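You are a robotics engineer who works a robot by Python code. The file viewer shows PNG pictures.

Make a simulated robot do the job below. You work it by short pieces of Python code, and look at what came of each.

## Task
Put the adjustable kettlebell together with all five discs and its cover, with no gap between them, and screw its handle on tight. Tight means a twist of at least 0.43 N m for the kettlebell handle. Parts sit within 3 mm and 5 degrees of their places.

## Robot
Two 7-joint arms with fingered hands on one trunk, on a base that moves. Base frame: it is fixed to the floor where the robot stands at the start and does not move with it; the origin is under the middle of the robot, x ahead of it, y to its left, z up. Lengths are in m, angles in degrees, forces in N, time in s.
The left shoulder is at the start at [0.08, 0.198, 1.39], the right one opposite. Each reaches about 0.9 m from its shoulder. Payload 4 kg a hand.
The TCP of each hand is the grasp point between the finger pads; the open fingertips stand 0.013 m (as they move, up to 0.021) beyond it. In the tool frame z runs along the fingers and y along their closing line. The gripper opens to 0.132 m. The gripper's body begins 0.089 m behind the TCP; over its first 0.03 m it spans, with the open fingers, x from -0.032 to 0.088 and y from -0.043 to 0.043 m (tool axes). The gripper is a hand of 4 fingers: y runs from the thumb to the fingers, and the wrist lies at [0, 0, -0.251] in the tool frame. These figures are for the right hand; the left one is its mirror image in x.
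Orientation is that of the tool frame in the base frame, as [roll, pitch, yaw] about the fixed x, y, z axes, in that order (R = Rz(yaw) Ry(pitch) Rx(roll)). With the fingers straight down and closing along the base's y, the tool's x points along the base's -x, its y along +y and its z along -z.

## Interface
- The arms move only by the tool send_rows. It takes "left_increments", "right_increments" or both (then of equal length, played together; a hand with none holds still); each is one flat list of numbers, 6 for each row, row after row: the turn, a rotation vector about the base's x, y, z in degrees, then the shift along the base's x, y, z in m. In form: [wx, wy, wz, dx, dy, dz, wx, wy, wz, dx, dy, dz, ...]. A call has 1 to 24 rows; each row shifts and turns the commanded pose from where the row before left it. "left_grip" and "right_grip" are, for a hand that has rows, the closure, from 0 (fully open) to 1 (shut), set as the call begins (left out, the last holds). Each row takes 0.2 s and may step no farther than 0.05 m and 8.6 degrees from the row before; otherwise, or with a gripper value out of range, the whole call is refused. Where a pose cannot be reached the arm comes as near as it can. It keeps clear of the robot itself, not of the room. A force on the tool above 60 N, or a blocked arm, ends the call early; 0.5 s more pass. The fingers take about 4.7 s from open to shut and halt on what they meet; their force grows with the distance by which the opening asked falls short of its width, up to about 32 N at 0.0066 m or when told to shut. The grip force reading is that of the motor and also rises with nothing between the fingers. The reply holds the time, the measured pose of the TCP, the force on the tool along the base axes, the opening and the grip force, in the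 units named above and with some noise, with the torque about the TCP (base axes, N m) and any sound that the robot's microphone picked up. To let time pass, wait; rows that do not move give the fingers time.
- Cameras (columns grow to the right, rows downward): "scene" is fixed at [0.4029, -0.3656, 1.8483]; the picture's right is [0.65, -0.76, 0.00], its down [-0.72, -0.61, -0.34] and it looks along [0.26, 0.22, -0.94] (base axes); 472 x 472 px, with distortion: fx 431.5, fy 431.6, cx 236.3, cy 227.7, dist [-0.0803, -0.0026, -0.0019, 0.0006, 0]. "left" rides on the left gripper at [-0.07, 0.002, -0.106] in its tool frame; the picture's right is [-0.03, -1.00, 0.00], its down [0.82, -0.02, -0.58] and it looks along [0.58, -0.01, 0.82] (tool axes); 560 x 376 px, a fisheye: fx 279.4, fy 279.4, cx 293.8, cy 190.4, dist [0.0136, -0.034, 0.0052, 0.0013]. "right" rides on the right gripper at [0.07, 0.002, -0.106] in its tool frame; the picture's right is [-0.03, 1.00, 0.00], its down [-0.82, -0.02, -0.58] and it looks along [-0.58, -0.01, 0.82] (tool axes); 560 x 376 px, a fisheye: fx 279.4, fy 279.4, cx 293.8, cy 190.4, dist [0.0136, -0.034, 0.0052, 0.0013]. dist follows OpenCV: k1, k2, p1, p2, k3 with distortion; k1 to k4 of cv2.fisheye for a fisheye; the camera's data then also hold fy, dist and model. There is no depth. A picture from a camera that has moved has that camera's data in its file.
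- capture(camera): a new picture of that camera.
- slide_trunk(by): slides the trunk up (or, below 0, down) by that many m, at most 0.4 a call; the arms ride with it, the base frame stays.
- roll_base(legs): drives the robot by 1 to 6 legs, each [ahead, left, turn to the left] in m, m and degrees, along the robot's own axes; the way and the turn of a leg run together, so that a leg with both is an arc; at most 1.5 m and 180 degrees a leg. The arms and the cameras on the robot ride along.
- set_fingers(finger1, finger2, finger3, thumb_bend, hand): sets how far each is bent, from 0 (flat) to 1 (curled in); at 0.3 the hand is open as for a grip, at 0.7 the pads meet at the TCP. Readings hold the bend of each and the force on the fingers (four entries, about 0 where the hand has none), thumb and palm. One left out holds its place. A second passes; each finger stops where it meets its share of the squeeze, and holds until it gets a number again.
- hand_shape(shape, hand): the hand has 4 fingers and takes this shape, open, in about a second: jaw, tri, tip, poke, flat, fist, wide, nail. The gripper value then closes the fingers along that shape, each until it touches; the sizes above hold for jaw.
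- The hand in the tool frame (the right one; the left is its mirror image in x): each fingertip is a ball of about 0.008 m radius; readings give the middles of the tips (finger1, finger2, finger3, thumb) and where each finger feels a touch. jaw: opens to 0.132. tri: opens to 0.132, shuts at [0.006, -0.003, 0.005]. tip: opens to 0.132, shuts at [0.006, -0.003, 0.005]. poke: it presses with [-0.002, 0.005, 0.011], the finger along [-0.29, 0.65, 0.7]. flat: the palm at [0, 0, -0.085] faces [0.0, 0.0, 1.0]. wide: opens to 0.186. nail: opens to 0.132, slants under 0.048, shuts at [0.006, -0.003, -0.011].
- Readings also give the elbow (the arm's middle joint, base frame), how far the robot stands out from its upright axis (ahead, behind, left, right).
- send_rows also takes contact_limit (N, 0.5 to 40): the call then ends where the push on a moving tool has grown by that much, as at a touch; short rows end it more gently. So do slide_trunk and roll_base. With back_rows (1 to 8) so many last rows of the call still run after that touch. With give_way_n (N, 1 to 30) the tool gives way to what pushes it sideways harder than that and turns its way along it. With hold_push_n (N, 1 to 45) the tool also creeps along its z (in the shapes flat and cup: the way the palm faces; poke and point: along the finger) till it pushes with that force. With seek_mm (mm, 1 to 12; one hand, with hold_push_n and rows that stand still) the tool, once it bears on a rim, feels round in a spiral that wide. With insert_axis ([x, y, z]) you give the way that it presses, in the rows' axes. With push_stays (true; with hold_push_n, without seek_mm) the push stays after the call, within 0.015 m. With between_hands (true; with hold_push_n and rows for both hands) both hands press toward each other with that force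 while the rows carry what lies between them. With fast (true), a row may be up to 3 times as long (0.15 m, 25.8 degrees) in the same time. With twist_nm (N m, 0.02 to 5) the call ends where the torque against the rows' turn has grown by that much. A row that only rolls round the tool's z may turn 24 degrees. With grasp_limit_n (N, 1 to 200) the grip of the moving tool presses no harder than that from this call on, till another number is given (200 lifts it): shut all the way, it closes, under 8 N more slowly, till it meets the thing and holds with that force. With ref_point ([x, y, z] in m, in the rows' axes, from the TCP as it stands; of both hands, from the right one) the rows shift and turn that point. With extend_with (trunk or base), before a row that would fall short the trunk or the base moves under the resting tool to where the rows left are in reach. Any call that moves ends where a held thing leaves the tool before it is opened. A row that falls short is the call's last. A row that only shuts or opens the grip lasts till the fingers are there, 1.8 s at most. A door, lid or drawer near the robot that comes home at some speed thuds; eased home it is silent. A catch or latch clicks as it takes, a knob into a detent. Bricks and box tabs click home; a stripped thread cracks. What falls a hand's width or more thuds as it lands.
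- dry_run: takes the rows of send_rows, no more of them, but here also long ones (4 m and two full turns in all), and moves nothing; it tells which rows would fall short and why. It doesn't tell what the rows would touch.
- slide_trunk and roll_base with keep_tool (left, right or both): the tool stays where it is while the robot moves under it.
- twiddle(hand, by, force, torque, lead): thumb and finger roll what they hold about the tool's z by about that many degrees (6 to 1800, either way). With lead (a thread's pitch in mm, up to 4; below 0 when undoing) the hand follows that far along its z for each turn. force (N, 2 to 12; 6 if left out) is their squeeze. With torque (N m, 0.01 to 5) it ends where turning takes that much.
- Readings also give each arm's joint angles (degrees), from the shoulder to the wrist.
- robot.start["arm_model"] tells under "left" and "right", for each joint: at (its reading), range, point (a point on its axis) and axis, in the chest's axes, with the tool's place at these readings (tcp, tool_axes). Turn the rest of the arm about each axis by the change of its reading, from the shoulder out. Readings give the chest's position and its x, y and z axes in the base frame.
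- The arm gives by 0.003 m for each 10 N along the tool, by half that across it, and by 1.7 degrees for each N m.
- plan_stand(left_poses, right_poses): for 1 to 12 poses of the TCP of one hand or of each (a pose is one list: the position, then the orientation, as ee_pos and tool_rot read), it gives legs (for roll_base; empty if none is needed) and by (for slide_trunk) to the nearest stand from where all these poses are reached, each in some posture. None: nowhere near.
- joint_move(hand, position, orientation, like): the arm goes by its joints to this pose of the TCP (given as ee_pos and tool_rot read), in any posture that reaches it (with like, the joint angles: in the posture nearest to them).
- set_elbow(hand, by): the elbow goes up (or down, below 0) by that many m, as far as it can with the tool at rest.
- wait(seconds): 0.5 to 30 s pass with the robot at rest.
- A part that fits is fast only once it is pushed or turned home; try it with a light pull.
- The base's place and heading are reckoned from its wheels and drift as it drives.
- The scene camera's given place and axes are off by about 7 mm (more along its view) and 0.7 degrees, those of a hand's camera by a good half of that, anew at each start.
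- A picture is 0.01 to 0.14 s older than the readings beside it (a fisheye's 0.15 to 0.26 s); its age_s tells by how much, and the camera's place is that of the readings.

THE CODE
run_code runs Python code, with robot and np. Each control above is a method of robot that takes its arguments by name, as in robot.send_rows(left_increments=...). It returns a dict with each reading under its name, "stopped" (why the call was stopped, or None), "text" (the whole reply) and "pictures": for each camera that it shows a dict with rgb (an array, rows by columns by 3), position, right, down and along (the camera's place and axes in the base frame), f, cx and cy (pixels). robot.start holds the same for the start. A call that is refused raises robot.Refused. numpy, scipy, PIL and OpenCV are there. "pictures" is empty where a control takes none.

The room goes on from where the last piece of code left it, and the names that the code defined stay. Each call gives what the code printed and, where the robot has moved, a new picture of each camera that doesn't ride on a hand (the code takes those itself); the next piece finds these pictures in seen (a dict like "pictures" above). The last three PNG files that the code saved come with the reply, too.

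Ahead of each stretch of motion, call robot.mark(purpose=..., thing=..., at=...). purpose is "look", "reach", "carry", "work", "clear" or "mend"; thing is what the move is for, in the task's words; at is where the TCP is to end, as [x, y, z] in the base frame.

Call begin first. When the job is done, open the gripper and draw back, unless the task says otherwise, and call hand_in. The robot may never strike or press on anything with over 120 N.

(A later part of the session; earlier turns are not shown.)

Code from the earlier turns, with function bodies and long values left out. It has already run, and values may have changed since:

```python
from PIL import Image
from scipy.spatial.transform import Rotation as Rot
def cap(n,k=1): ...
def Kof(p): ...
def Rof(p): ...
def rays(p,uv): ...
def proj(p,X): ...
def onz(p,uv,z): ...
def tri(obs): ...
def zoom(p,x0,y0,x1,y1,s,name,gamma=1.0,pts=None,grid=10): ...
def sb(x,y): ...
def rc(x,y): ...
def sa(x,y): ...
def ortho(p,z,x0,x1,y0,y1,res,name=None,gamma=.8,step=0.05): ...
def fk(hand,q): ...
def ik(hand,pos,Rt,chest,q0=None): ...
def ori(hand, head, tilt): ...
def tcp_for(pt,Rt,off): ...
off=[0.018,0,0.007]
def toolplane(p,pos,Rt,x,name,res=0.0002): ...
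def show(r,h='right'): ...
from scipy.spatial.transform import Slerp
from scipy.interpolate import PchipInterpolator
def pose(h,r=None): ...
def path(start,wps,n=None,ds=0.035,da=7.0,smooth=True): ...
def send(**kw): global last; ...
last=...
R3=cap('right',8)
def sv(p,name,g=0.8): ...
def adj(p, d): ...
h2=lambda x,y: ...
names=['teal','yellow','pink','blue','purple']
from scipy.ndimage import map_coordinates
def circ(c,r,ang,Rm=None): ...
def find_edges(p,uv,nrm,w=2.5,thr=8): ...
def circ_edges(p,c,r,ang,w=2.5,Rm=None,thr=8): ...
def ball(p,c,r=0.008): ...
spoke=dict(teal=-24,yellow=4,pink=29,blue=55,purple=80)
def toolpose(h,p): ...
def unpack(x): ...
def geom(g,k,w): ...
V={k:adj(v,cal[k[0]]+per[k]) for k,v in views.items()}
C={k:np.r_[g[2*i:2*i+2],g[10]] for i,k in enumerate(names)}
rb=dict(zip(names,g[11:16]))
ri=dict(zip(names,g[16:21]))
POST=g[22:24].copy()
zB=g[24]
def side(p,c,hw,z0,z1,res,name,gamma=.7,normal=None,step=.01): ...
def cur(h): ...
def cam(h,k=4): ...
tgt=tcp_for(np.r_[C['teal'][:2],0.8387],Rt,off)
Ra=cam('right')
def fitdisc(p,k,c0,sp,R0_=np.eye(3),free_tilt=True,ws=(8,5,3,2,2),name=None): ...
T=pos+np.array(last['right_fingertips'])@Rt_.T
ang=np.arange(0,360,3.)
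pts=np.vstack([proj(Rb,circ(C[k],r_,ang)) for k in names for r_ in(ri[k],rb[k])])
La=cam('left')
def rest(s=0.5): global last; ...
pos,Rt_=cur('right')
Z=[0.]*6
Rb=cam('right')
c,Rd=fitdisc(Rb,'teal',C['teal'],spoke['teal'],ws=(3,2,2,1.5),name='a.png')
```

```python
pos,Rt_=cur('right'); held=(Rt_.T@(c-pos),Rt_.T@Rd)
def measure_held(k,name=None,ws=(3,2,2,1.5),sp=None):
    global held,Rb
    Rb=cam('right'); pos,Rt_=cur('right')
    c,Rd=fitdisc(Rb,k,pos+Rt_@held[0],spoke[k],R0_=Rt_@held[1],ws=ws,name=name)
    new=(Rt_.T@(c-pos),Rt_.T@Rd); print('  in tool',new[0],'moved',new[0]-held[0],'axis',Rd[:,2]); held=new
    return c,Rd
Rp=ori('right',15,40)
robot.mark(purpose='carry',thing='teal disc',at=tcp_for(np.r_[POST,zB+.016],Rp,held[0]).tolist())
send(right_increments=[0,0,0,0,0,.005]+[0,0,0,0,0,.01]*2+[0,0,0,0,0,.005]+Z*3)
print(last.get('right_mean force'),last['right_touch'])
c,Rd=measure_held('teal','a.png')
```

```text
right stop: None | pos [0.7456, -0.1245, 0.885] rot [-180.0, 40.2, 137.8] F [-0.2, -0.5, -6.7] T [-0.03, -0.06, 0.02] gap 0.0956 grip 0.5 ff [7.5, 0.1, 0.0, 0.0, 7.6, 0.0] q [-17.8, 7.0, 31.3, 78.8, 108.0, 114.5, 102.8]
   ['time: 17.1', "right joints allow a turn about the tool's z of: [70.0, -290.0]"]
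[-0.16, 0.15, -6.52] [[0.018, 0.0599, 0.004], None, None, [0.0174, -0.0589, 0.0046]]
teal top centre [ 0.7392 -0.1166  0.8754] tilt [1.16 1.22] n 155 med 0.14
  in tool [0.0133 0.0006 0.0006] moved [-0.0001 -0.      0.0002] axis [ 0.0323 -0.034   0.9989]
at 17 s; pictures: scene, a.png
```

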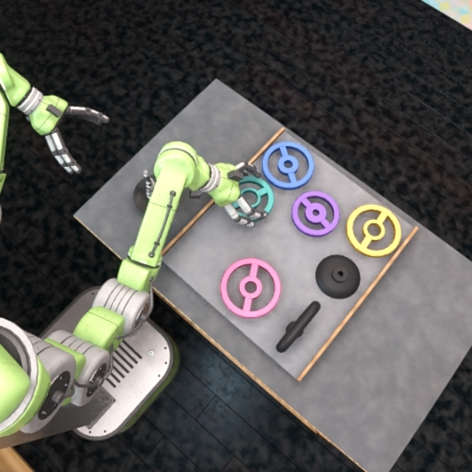

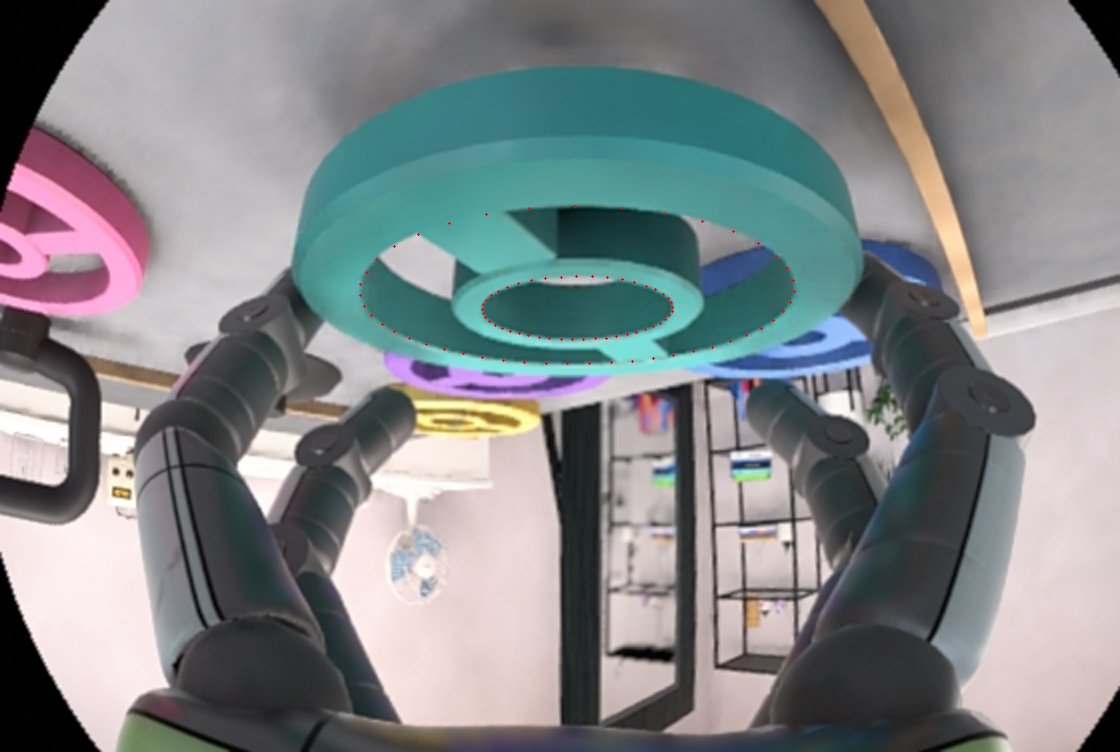

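```python
last=robot.set_fingers(finger1=0.7,thumb_bend=0.7,hand='right'); show(last); print(last['right_fingertips'],last['right_bend'],last['right_touch'],last['time'])
c,Rd=measure_held('teal','a.png')
```

```text
right stop: None | pos [0.7457, -0.1245, 0.8852] rot [-179.8, 40.2, 137.9] F [-0.5, -0.3, -6.9] T [-0.07, 0.0, 0.03] gap 0.1145 grip 12.2 ff [12.5, 0.1, 0.0, 0.1, 12.6, 0.1] q [-17.8, 7.0, 31.3, 78.8, 107.9, 114.5, 102.8]
[[0.0176, 0.0701, 0.0016], [-0.0178, 0.0513, 0.0054], [-0.0177, -0.051, 0.0046], [0.019, -0.0586, 0.0051]] [0.33, 0.44, 0.44, 0.41] [[0.0175, 0.0649, 0.0028], None, None, [0.0176, -0.0542, 0.0057]] 18.0
teal top centre [ 0.7308 -0.1066  0.8815] tilt [2.54 1.66] n 76 med 0.34
  in tool [ 0.0194  0.0024 -0.0123] moved [ 0.0062  0.0017 -0.0128] axis [ 0.0613 -0.0775  0.9951]
at 18 s; pictures: scene, a.png
```

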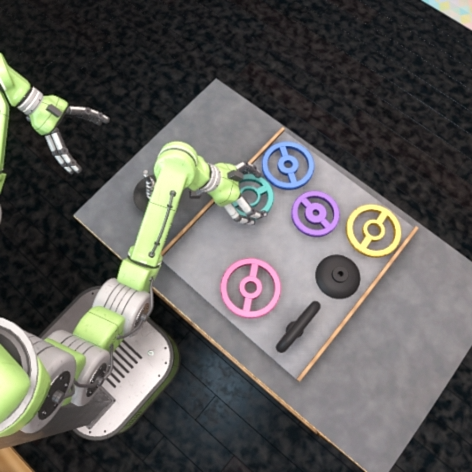

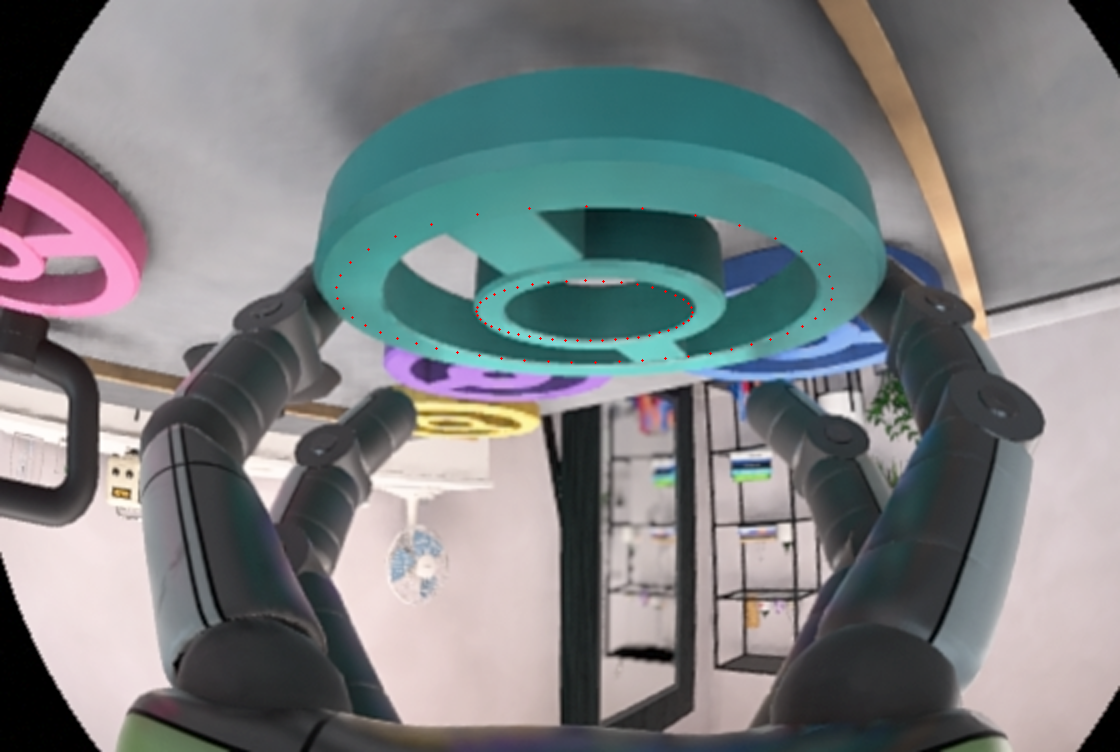

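```python
from scipy.ndimage import gaussian_filter
def coarse(p,k,c0,R0_,span=0.008,tilts=(-6,-3,0,3,6)):
    # top face is bright and saturated: score the step across the bore edge and the rim's inner edge
    im=p['rgb'].astype(float); sat=gaussian_filter(im.max(2)-im.min(2)+.5*im.max(2),1.0)
    ang=np.arange(0,360,12.); best=(-1e9,); ax=np.array([p['right'][0],p['right'][1],0]); ax/=np.linalg.norm(ax); fw=np.cross(ax,[0,0,1])
    g_=np.arange(-span,span+1e-6,.001)
    D=np.array([a*ax+b*fw+[0,0,z] for a in g_ for b in g_[::2] for z in g_])
    for t in tilts:
        Rm=Rot.from_rotvec(ax*np.radians(t)).as_matrix()@R0_
        P=np.vstack([circ(c0,r_+s_*.0015,ang,Rm) for s_ in(1,-1) for r_ in(rb[k],ri[k])])
        uv=proj(p,(P[None]+D[:,None]).reshape(-1,3)); v=map_coordinates(sat,[uv[:,1],uv[:,0]],order=1).reshape(len(D),2,-1)
        sc=np.clip(v[:,0]-v[:,1],-30,50).sum(1); i=sc.argmax()
        if sc[i]>best[0]: best=(sc[i],c0+D[i],Rm)
    return best[1:]
def measure_held(k,name=None,ws=(3,2,2,1.5)):
    global held,Rb
    Rb=cam('right'); pos,Rt_=cur('right')
    c0,R0_=coarse(Rb,k,pos+Rt_@held[0],Rt_@held[1])
    c,Rd=fitdisc(Rb,k,c0,spoke[k],R0_=R0_,ws=ws,name=name)
    new=(Rt_.T@(c-pos),Rt_.T@Rd); print('  in tool',new[0],'moved',new[0]-held[0],'axis',Rd[:,2]); held=new
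    return c,Rd
held=(np.array([.0133,.0056,.0006]),cur('right')[1].T)
c,Rd=measure_held('teal')
rest(); show(last); print(last['right_fingertips'])
c,Rd=measure_held('teal','a.png')
```

```text
teal top centre [ 0.7425 -0.113   0.876 ] tilt [ 0.21 -0.52] n 153 med 0.18
  in tool [0.0131 0.0055 0.0003] moved [-0.0002 -0.0001 -0.0003] axis [ 0.029  -0.0396  0.9988]
right stop: None | pos [0.7457, -0.1245, 0.8852] rot [-179.8, 40.2, 137.9] F [-0.7, -0.2, -6.6] T [-0.09, -0.01, 0.01] gap 0.1145 grip 13.1 ff [12.4, 0.0, 0.0, 0.0, 12.6, 0.0] q [-17.8, 7.0, 31.3, 78.8, 107.9, 114.5, 102.8]
[[0.0176, 0.0701, 0.0016], [-0.0178, 0.0513, 0.0054], [-0.0177, -0.051, 0.0046], [0.019, -0.0586, 0.0051]]
teal top centre [ 0.7424 -0.113   0.876 ] tilt [0.11 0.14] n 155 med 0.18
  in tool [0.0131 0.0054 0.0003] moved [ 0. -0. -0.] axis [ 0.0314 -0.0415  0.9986]
at 19 s; pictures: scene, a.png
```

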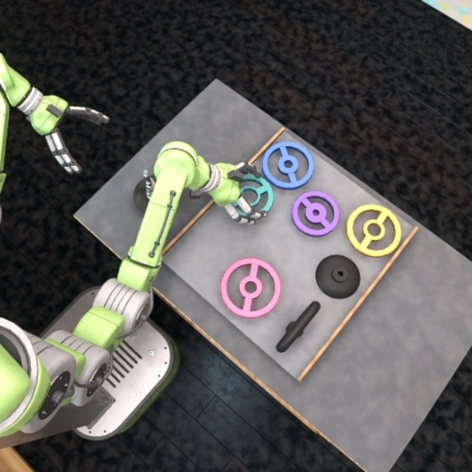

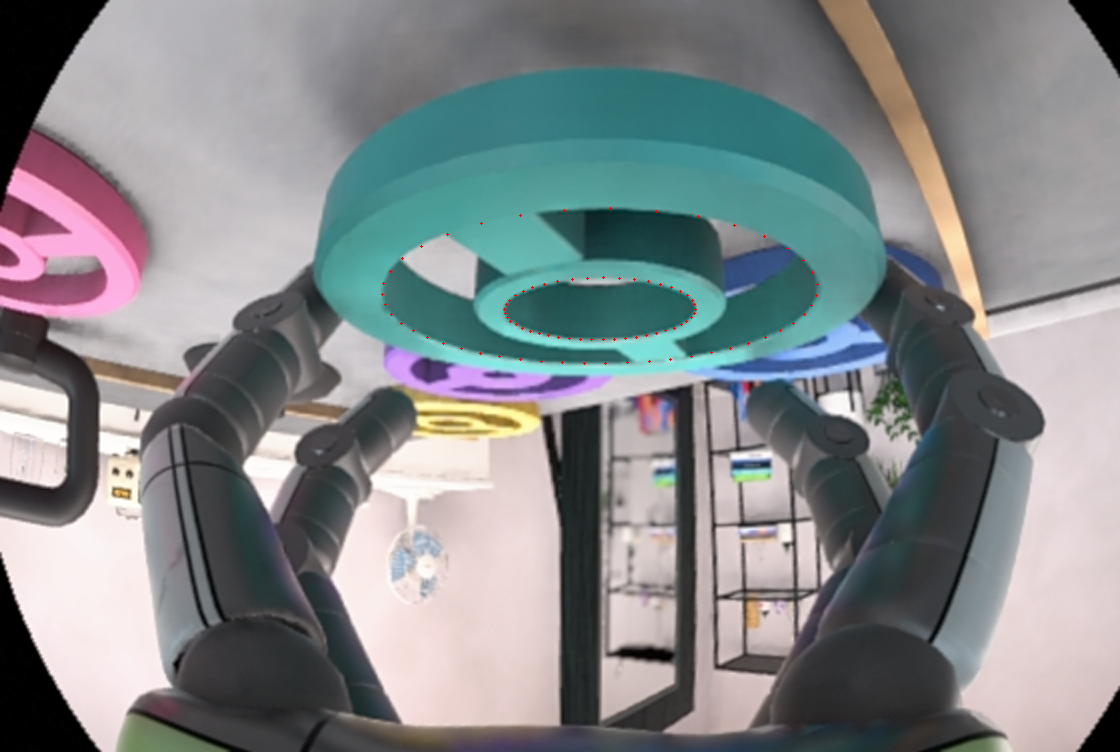

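```python
def level_ori(head,tilt=40):
    Rt=ori('right',head,tilt); a=Rt@held[1][:,2]; v=np.cross(a,[0,0,1]); 
    return Rot.from_rotvec(v/np.linalg.norm(v)*np.arcsin(np.linalg.norm(v))).as_matrix()@Rt
def path(start,wps,n=None,ds=0.035,da=7.0,ease=False):
    P=[start[0]]+[np.array(w[0],float) for w in wps]; Rs=[start[1]]+[w[1] for w in wps]
    c=[0]
    for i in range(1,len(P)):
        c.append(c[-1]+max(np.linalg.norm(P[i]-P[i-1])/ds,np.degrees(Rot.from_matrix(Rs[i]@Rs[i-1].T).magnitude())/da,1e-3))
    n=n or max(1,int(np.ceil(c[-1]))+(2 if ease else 0)); w=np.ones(n)
    if ease and n>=4: w[[0,-1]]=.33; w[[1,-2]]=.67
    t=np.r_[0,np.cumsum(w)]/w.sum()*c[-1]; t[-1]=c[-1]
    pp=PchipInterpolator(c,np.array(P))(t); rr=Slerp(c,Rot.from_matrix(np.array(Rs)))(t)
    return [float(x) for x in np.concatenate([np.r_[(rr[i+1]*rr[i].inv()).as_rotvec(degrees=True),pp[i+1]-pp[i]] for i in range(n)])]
def at(c,head): R_=level_ori(head); return (tcp_for(c,R_,held[0]),R_)
rows=path(cur('right'),[at((0.72,-0.08,0.95),-28),at((0.66,0.0,0.995),-5),at(np.r_[POST,0.988],15)],ds=.022,da=5,ease=True)+Z*2
print(len(rows)/6,robot.dry_run(right_increments=rows)['text'])
send(right_increments=rows)
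c,Rd=measure_held('teal','a.png')
La=cam('left'); side(La,POST,.1,.80,1.04,.0003,'b.png');
```

```text
18.0 every row is in reach
right fingertips at the last pose, as now bent (base frame): [[0.582, 0.141, 0.983], [0.615, 0.13, 1.006], [0.641, 0.031, 1.006], [0.617, 0.016, 0.981]]
right stop: None | pos [0.6118, 0.0763, 0.9973] rot [-179.4, 43.1, -164.7] F [0.7, 0.0, -6.7] T [-0.01, -0.07, 0.01] gap 0.1145 grip 13.1 ff [12.7, 0.0, 0.1, 0.0, 12.7, 0.0] q [-37.0, -14.7, 49.3, 106.6, 121.1, 124.2, 60.2]
   ['time: 22.2', "right joints allow a turn about the tool's z of: [120.0, -250.0]"]
teal top centre [0.6015 0.0796 0.988 ] tilt [ 0.05 -0.4 ] n 150 med 0.28
  in tool [0.013  0.0055 0.0003] moved [-0.0002  0.      0.    ] axis [-0.0048 -0.0049  1.    ]
at 22 s; pictures: scene, a.png, b.png
```

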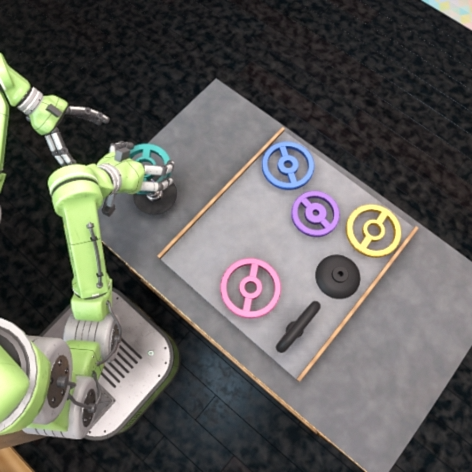

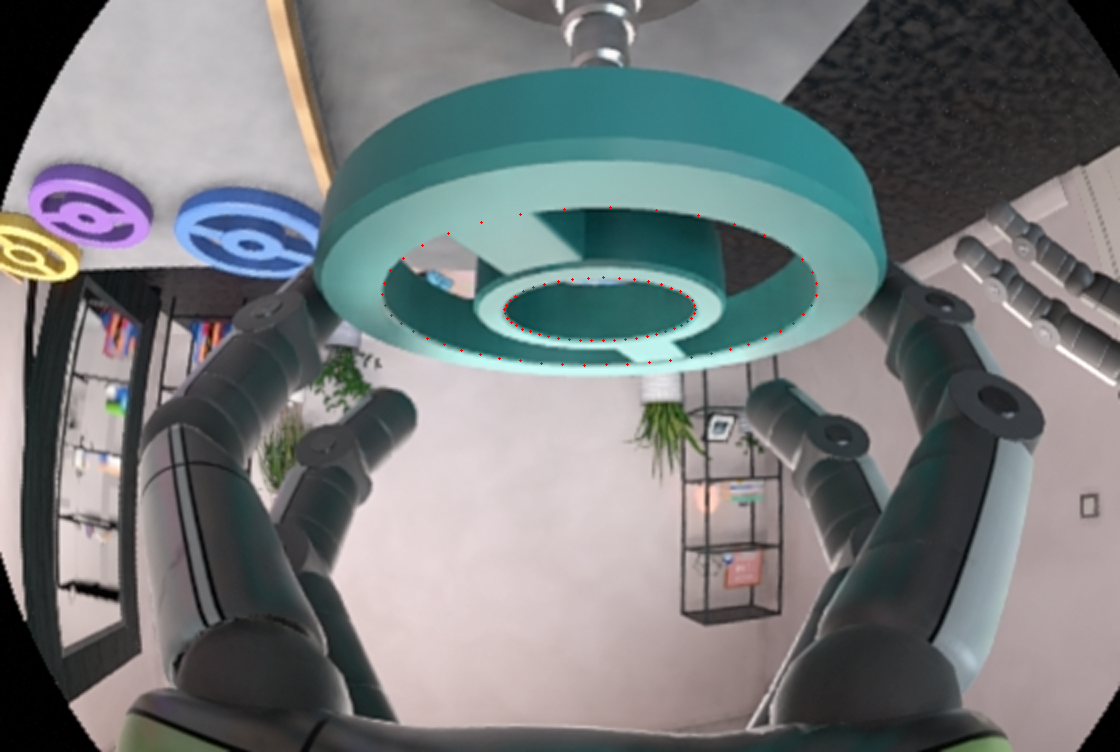

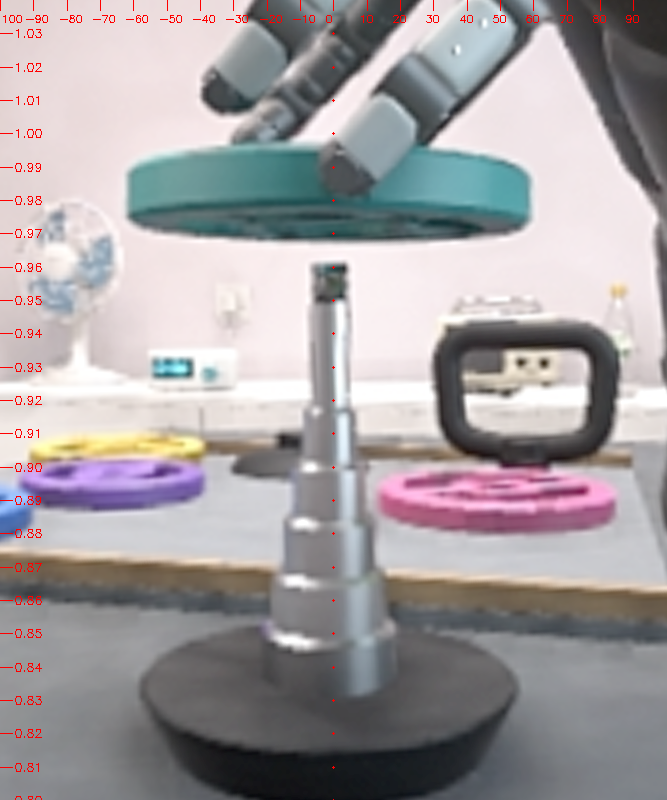

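```python
rows=path(cur('right'),[at(np.r_[POST,0.878],15)],ds=.018,ease=True)+Z*2
send(right_increments=rows)
c,Rd=measure_held('teal')
def two(z0=.80,z1=1.0,hw=.085,res=.00025,name='b.png'):
    global La,Rb
    La=cam('left'); Rb=cam('right')
    Image.fromarray(np.hstack([side(La,POST,hw,z0,z1,res,None),side(Rb,POST,hw,z0,z1,res,None)])).save(name)
two()
```

```text
right stop: None | pos [0.6121, 0.0776, 0.8884] rot [-179.2, 42.7, -164.4] F [0.2, -0.3, -5.9] T [-0.03, -0.05, 0.0] gap 0.1145 grip 12.7 ff [12.7, 0.0, 0.0, 0.0, 12.8, 0.0] q [-37.3, -16.6, 32.1, 108.3, 133.1, 100.8, 77.1]
   ['time: 24.5', "right joints allow a turn about the tool's z of: [90.0, -260.0]"]
teal top centre [0.6018 0.0802 0.8789] tilt [-0.11  0.41] n 124 med 0.33
  in tool [0.013  0.0055 0.0003] moved [ 0.  0. -0.] axis [0.0089 0.0041 1.    ]
at 25 s; pictures: scene, b.png
```

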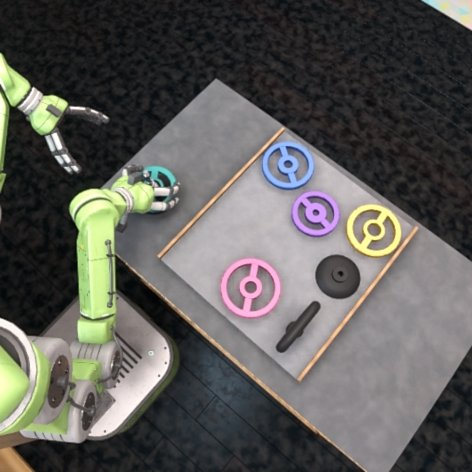

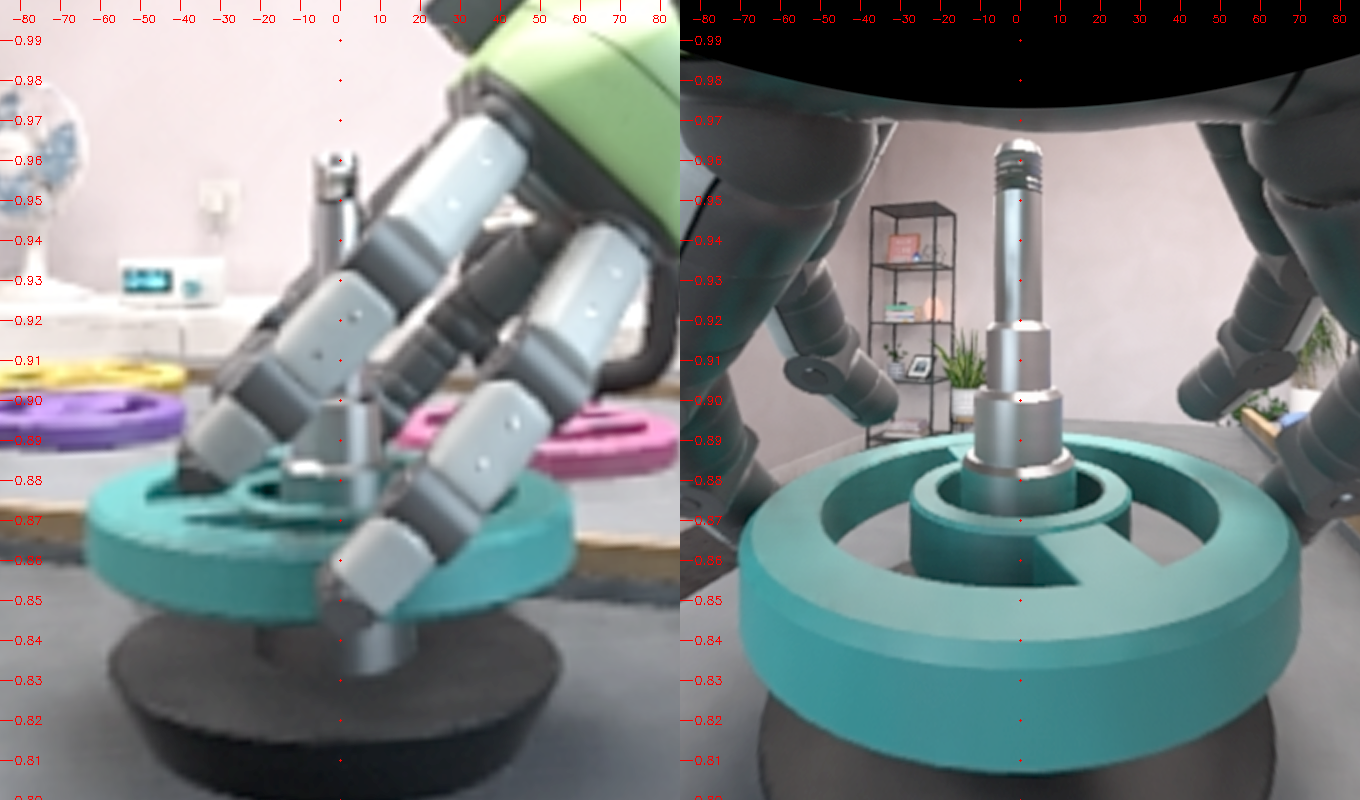

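```python
send(right_increments=[0,0,0,-0.0007,0.0001,-0.004]+[0,0,0,0,0,-0.004]*4+[0,0,0,0,0,-0.002]*2+[0,0,0,0,0,-0.001]*2,contact_limit=4)
rest(); print(last['right_mean force'])
c,Rd=measure_held('teal'); two()
```

```text
right stop: stopped in row 9 (right hand): the force on the tool changed by as much as was asked; the commanded pose now lies on the row's line, as far along as the tool got | pos [0.6123, 0.078, 0.8638] rot [-179.0, 42.5, -164.4] F [-0.1, 0.6, -3.3] T [-0.01, -0.05, -0.02] gap 0.1145 grip 13.3 ff [13.1, 0.1, 0.0, 0.0, 12.2, 0.0] q [-37.2, -16.8, 29.1, 107.4, 135.3, 95.7, 80.4]
   ['time: 26.9', "right joints allow a turn about the tool's z of: [90.0, -260.0]", "stopped in row 9 (right hand): the force on the tool changed by as much as was asked; the commanded pose now lies on the row's line, as far along as the tool got"]
[-1.23, 0.81, -4.09]
teal top centre [0.6005 0.0805 0.8558] tilt [ 0.23 -0.38] n 96 med 0.25
  in tool [0.0129 0.0055 0.0002] moved [-0.0001  0.     -0.0001] axis [0.0028 0.0028 1.    ]
at 27 s; pictures: scene, b.png
```

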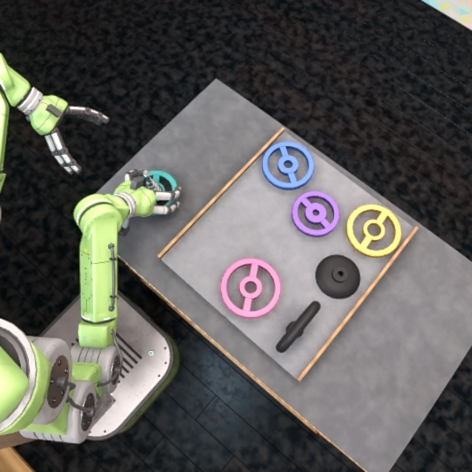

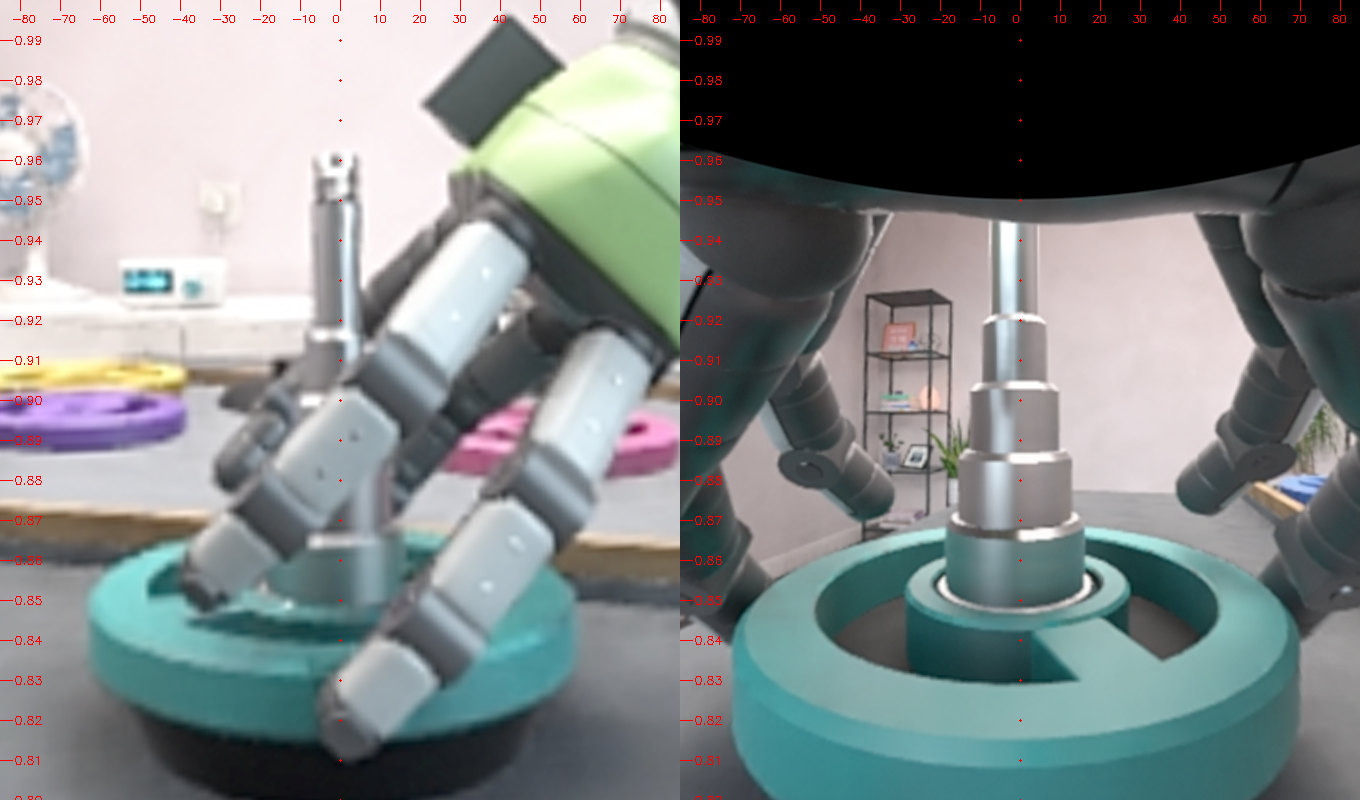

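```python
offw=[0.018,0,0.0025]
def pin(pt,head,tilt=40,o=offw): R_=ori('right',head,tilt); return (tcp_for(pt,R_,o),R_)
robot.mark(purpose='clear',thing='teal disc',at=[0.62,0.03,1.0])
last=robot.hand_shape(shape='wide',hand='right'); show(last); print(last['right_fingertips'],last['right_bend'])
cy=C['yellow']
rows=path(cur('right'),[pin((0.592,0.072,0.91),15,42),pin((0.605,0.04,0.985),10),pin((0.70,-0.12,0.995),-10),pin((0.865,-0.365,0.925),-40),pin((cy[0],cy[1],0.872),-43)],ds=.04,ease=True)+Z*2
d=robot.dry_run(right_increments=rows)['text']; print(len(rows)/6,d)
if d.startswith('every'):
    robot.mark(purpose='reach',thing='yellow disc',at=pin((cy[0],cy[1],0.8385),-43)[0].tolist())
    send(right_increments=rows,right_grip=1-0.147/0.186); print(last['right_fingertips'],last['right_bend'])
    Rb=cam('right'); c0,R0_=coarse(Rb,'yellow',cy,np.eye(3),tilts=(0,)); c,Rd=fitdisc(Rb,'yellow',c0,spoke['yellow'],ws=(3,2,2,1.5),name='a.png')
    La=cam('left'); side(La,POST,.1,.80,1.0,.0003,'b.png');
```

```text
right stop: None | pos [0.6121, 0.0773, 0.8648] rot [-179.1, 42.6, -164.4] F [0.0, -0.1, 0.0] T [-0.01, -0.03, -0.02] gap 0.1839 grip 0.0 ff [0.1, 0.0, 0.1, 0.0, 0.0, 0.0] q [-37.2, -16.7, 29.1, 107.4, 135.4, 95.7, 80.3]
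[[0.0186, 0.1016, -0.0128], [-0.018, 0.1011, -0.0115], [-0.0183, -0.0996, -0.0107], [0.019, -0.1002, -0.0128]] [0.03, 0.05, 0.05, 0.0]
22.0 every row is in reach
right fingertips at the last pose, as now bent (base frame): [[0.949, -0.316, 0.883], [0.968, -0.336, 0.906], [0.832, -0.483, 0.905], [0.81, -0.462, 0.883]]
right stop: None | pos [0.8942, -0.4034, 0.8869] rot [179.8, 40.3, 137.0] F [-0.2, 0.2, 0.9] T [0.0, -0.02, 0.01] gap 0.1459 grip 0.0 ff [0.0, 0.1, 0.0, 0.1, 0.0, 0.0] q [14.2, 46.9, 7.3, 45.6, 138.5, 76.0, 100.6]
   ['time: 33.1', "right joints allow a turn about the tool's z of: [70.0, -280.0]"]
[[0.0179, 0.0807, 0.0013], [-0.0182, 0.082, 0.0001], [-0.0181, -0.0822, 0.0002], [0.0196, -0.0832, 0.0002]] [0.23, 0.23, 0.23, 0.19]
yellow top centre [ 0.8868 -0.3962  0.845 ] tilt [ 0.18 -0.18] n 147 med 0.37
at 33 s; pictures: scene, a.png, b.png
```

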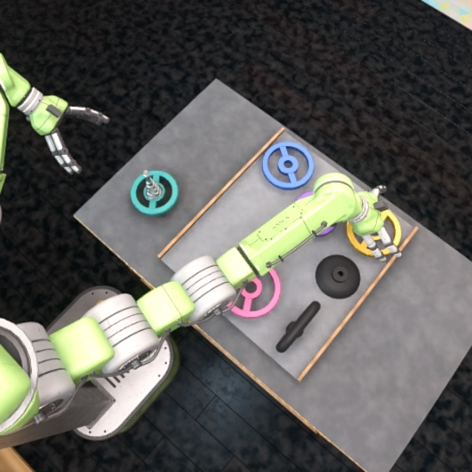

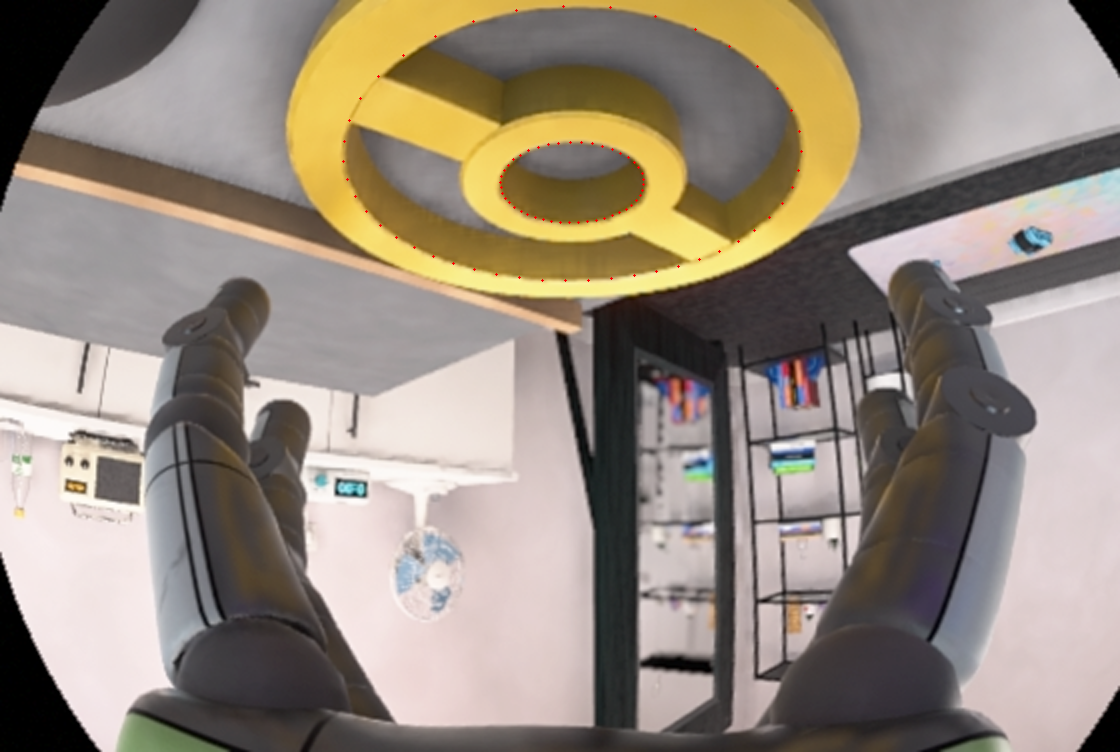

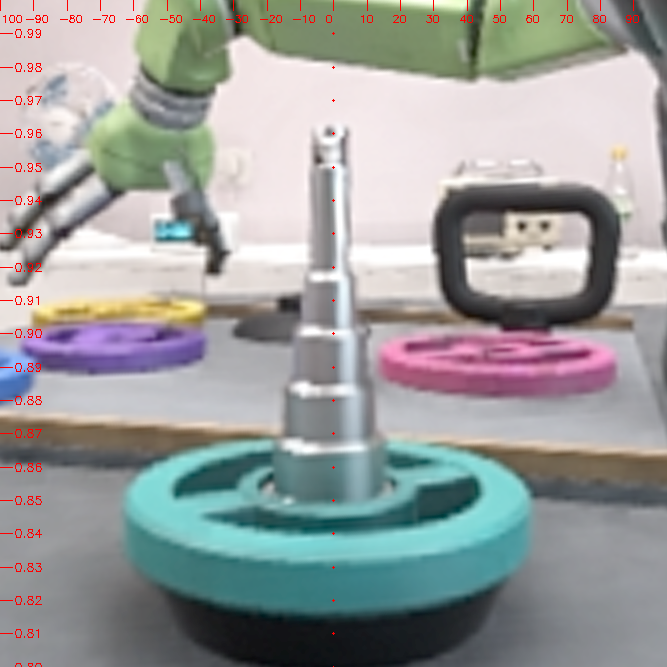

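```python
def hd(h): return np.array([np.cos(np.radians(h)),np.sin(np.radians(h)),0])
def pinch_err(k,c,o,head):
    pos,Rt_=cur('right'); e=pos+Rt_@o-c; print('pinch - top centre: fwd %.4f left %.4f up %.4f'%(e@hd(head),e@hd(head+90),e[2])); return e
oy=np.array([0.0185,-0.001,0.0035])
tg=pin(np.r_[c[:2],c[2]-0.0064]+0.0007*hd(-43),-43,o=oy)
send(right_increments=path(cur('right'),[tg],ds=0.006)+Z,contact_limit=6)
Rb=cam('right'); c0,R0_=coarse(Rb,'yellow',c,np.eye(3),tilts=(0,)); c,Rd=fitdisc(Rb,'yellow',c0,spoke['yellow'],ws=(3,2,2,1.5),name='a.png')
e=pinch_err('yellow',c,oy,-43)
```

```text
right stop: None | pos [0.898, -0.4061, 0.8524] rot [179.9, 40.2, 137.1] F [-0.6, 0.1, 0.1] T [-0.01, -0.01, 0.02] gap 0.1459 grip 0.1 ff [0.0, 0.1, 0.0, 0.0, 0.0, 0.1] q [14.3, 50.1, 2.7, 40.3, 139.9, 68.5, 105.7]
   ['time: 35.4', "right joints allow a turn about the tool's z of: [60.0, -290.0]"]
yellow top centre [ 0.888  -0.3972  0.844 ] tilt [0.01 0.14] n 156 med 0.26
pinch - top centre: fwd 0.0028 left 0.0001 up -0.0060
at 35 s; pictures: scene, a.png
```

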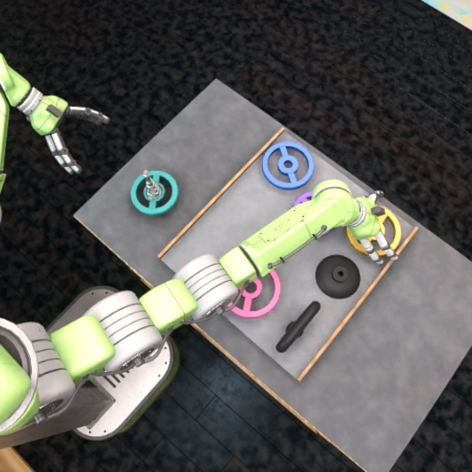

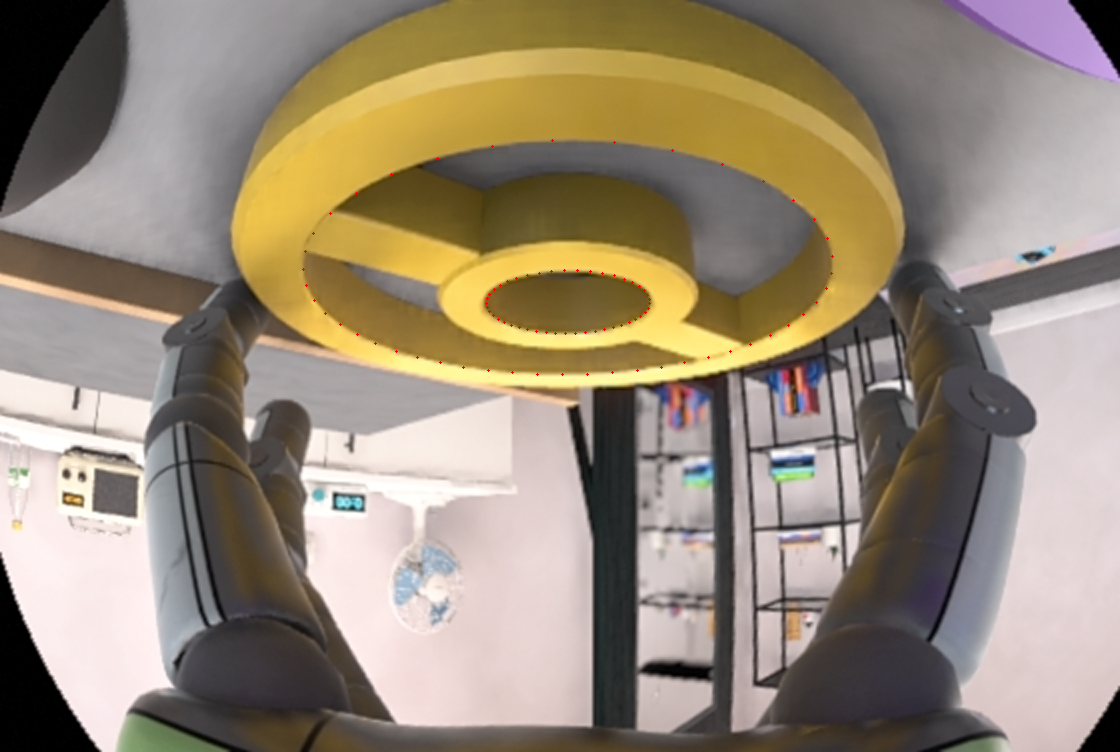

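```python
d=-0.002*hd(-43)+[0,0,-0.0005]
send(right_increments=[0,0,0]+d.tolist())
e=pinch_err('yellow',c,oy,-43)
def squeeze():
    global last
    last=robot.set_fingers(finger1=0.7,thumb_bend=0.7,hand='right'); show(last); print(last['right_fingertips'],last['right_bend'],last.get('right_touch'),last['time'])
squeeze()
pos,Rt_=cur('right'); held=(Rt_.T@(c-pos),Rt_.T@Rd)
c,Rd=measure_held('yellow','a.png')
```

```text
right stop: None | pos [0.897, -0.4022, 0.8528] rot [180.0, 40.0, 137.0] F [0.1, -0.5, 0.1] T [0.01, 0.01, 0.02] gap 0.1459 grip 0.1 ff [0.0, 0.1, 0.0, 0.0, 0.1, 0.1] q [14.0, 49.3, 3.2, 41.2, 139.6, 69.2, 105.5]
   ['time: 35.8', "right joints allow a turn about the tool's z of: [60.0, -290.0]"]
pinch - top centre: fwd -0.0017 left 0.0012 up -0.0069
right stop: None | pos [0.8972, -0.4017, 0.8531] rot [179.4, 40.1, 136.7] F [1.5, 2.3, -0.2] T [0.14, -0.17, 0.01] gap 0.1314 grip 6.6 ff [7.9, 0.0, 0.0, 0.0, 5.5, 0.1] q [14.1, 49.1, 3.3, 41.5, 140.1, 69.1, 105.4]
[[0.0185, 0.0696, 0.006], [-0.0182, 0.082, 0.0001], [-0.0181, -0.0822, 0.0002], [0.0184, -0.078, 0.0024]] [0.33, 0.23, 0.23, 0.19] [[0.0189, 0.0632, 0.0019], None, None, [0.018, -0.0719, -0.0006]] 36.8
yellow top centre [ 0.8857 -0.3968  0.845 ] tilt [ 0.24 -0.22] n 154 med 0.23
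  in tool [ 0.0148 -0.0049 -0.0012] moved [ 0.0009 -0.0013 -0.002 ] axis [-0.0014 -0.0044  1.    ]
at 37 s; pictures: scene, a.png
```

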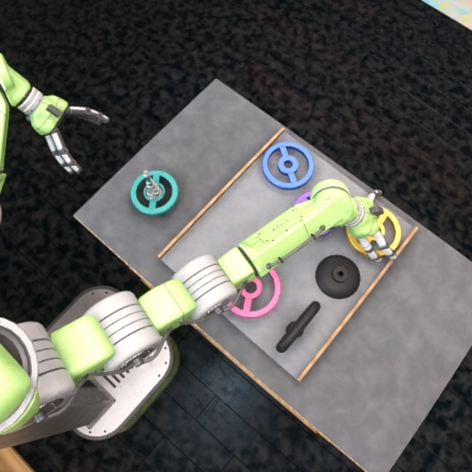

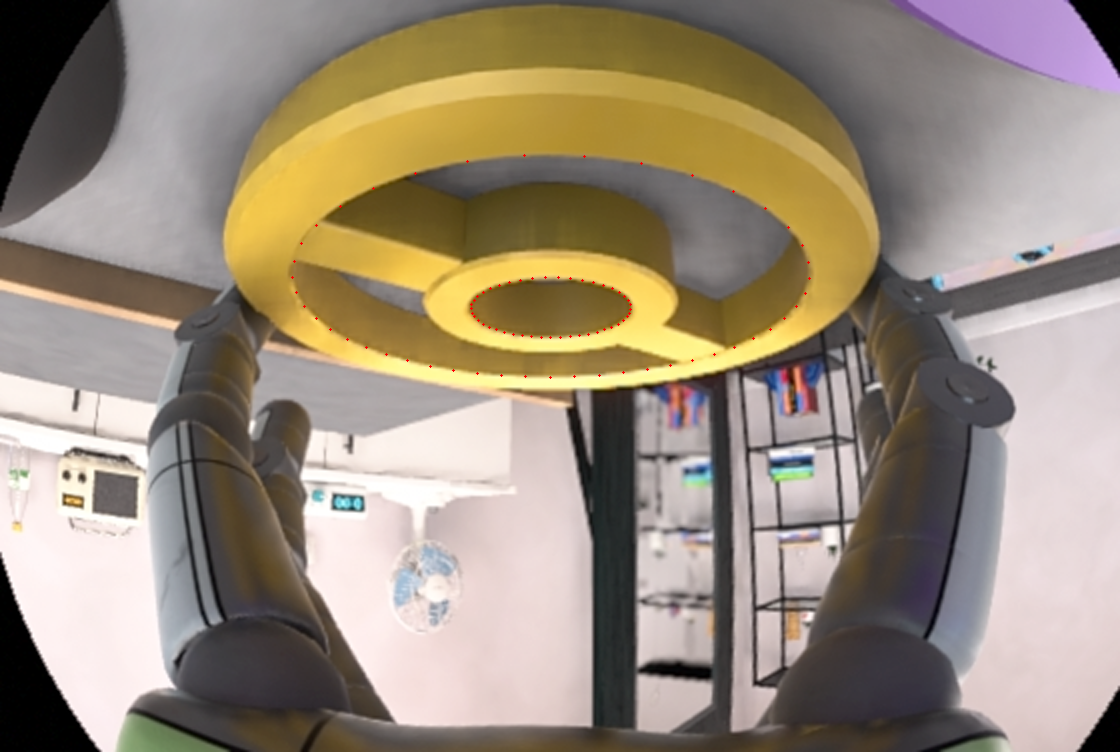

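```python
rest(); show(last); print(last['right_fingertips'],last['right_bend'],last.get('right_touch'))
if min(last['right_finger forces'][0],last['right_finger forces'][4])<11: squeeze()
c,Rd=measure_held('yellow','a.png')
```

```text
right stop: None | pos [0.8967, -0.4021, 0.8529] rot [179.5, 40.2, 136.5] F [1.5, 1.1, 0.4] T [0.16, -0.11, -0.06] gap 0.1313 grip 7.1 ff [7.8, 0.0, 0.0, 0.0, 5.8, 0.1] q [14.1, 49.1, 3.2, 41.4, 139.9, 69.1, 105.6]
[[0.0187, 0.0686, 0.0052], [-0.0182, 0.082, 0.0001], [-0.0181, -0.0822, 0.0002], [0.018, -0.078, 0.0036]] [0.33, 0.23, 0.23, 0.2] [[0.0191, 0.064, 0.002], None, None, [0.0186, -0.0728, -0.0002]]
right stop: None | pos [0.8973, -0.4025, 0.853] rot [179.8, 40.1, 136.8] F [1.0, -0.6, -0.5] T [-0.02, -0.04, -0.06] gap 0.1314 grip 5.6 ff [6.0, 0.2, 0.1, 0.0, 5.4, 0.1] q [14.1, 49.3, 3.1, 41.2, 139.6, 69.1, 105.7]
[[0.0184, 0.0692, 0.0041], [-0.0182, 0.082, 0.0001], [-0.0181, -0.0822, 0.0002], [0.0188, -0.0767, 0.0026]] [0.33, 0.23, 0.23, 0.21] [[0.0186, 0.0644, 0.0012], None, None, [0.0182, -0.0703, 0.0012]] 38.2
yellow top centre [ 0.8854 -0.3973  0.8456] tilt [0.23 0.09] n 158 med 0.27
  in tool [ 0.0149 -0.0038 -0.0027] moved [ 0.0001  0.0011 -0.0015] axis [ 0.0047 -0.003   1.    ]
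at 38 s; pictures: scene, a.png
```

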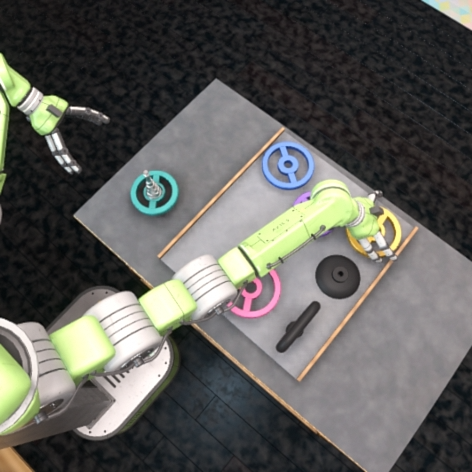

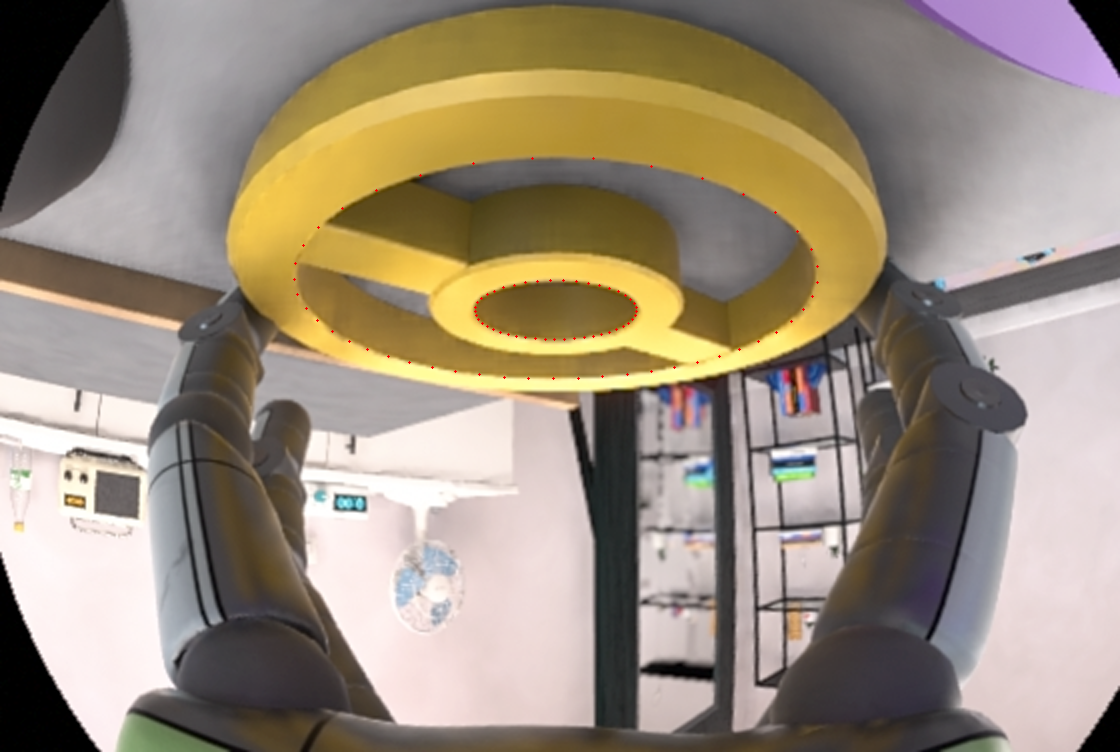

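```python
send(right_increments=Z*2,right_grip=1-0.122/0.186)
print(last['right_fingertips'],last['right_bend'],last.get('right_touch'))
c,Rd=measure_held('yellow','a.png')
```

```text
right stop: None | pos [0.897, -0.4032, 0.8538] rot [-179.7, 40.1, 137.2] F [1.2, 1.4, 0.6] T [-0.1, 0.11, -0.07] gap 0.1149 grip 4.5 ff [9.7, 0.0, 0.0, 0.0, 8.4, 0.1] q [13.9, 49.5, 3.1, 41.0, 139.2, 69.3, 105.6]
   ['time: 39.7', "right joints allow a turn about the tool's z of: [60.0, -290.0]"]
[[0.0179, 0.0687, 0.005], [-0.0177, 0.0588, 0.0089], [-0.018, -0.0586, 0.0093], [0.0185, -0.0788, 0.0018]] [0.33, 0.39, 0.39, 0.34] [[0.019, 0.0633, 0.0008], None, None, [0.0192, -0.0708, -0.0019]]
yellow top centre [ 0.8852 -0.3972  0.8448] tilt [ 0.16 -0.59] n 149 med 0.21
  in tool [ 0.0147 -0.0042 -0.0004] moved [-0.0002 -0.0004  0.0022] axis [-0.0012 -0.0021  1.    ]
at 40 s; pictures: scene, a.png
```

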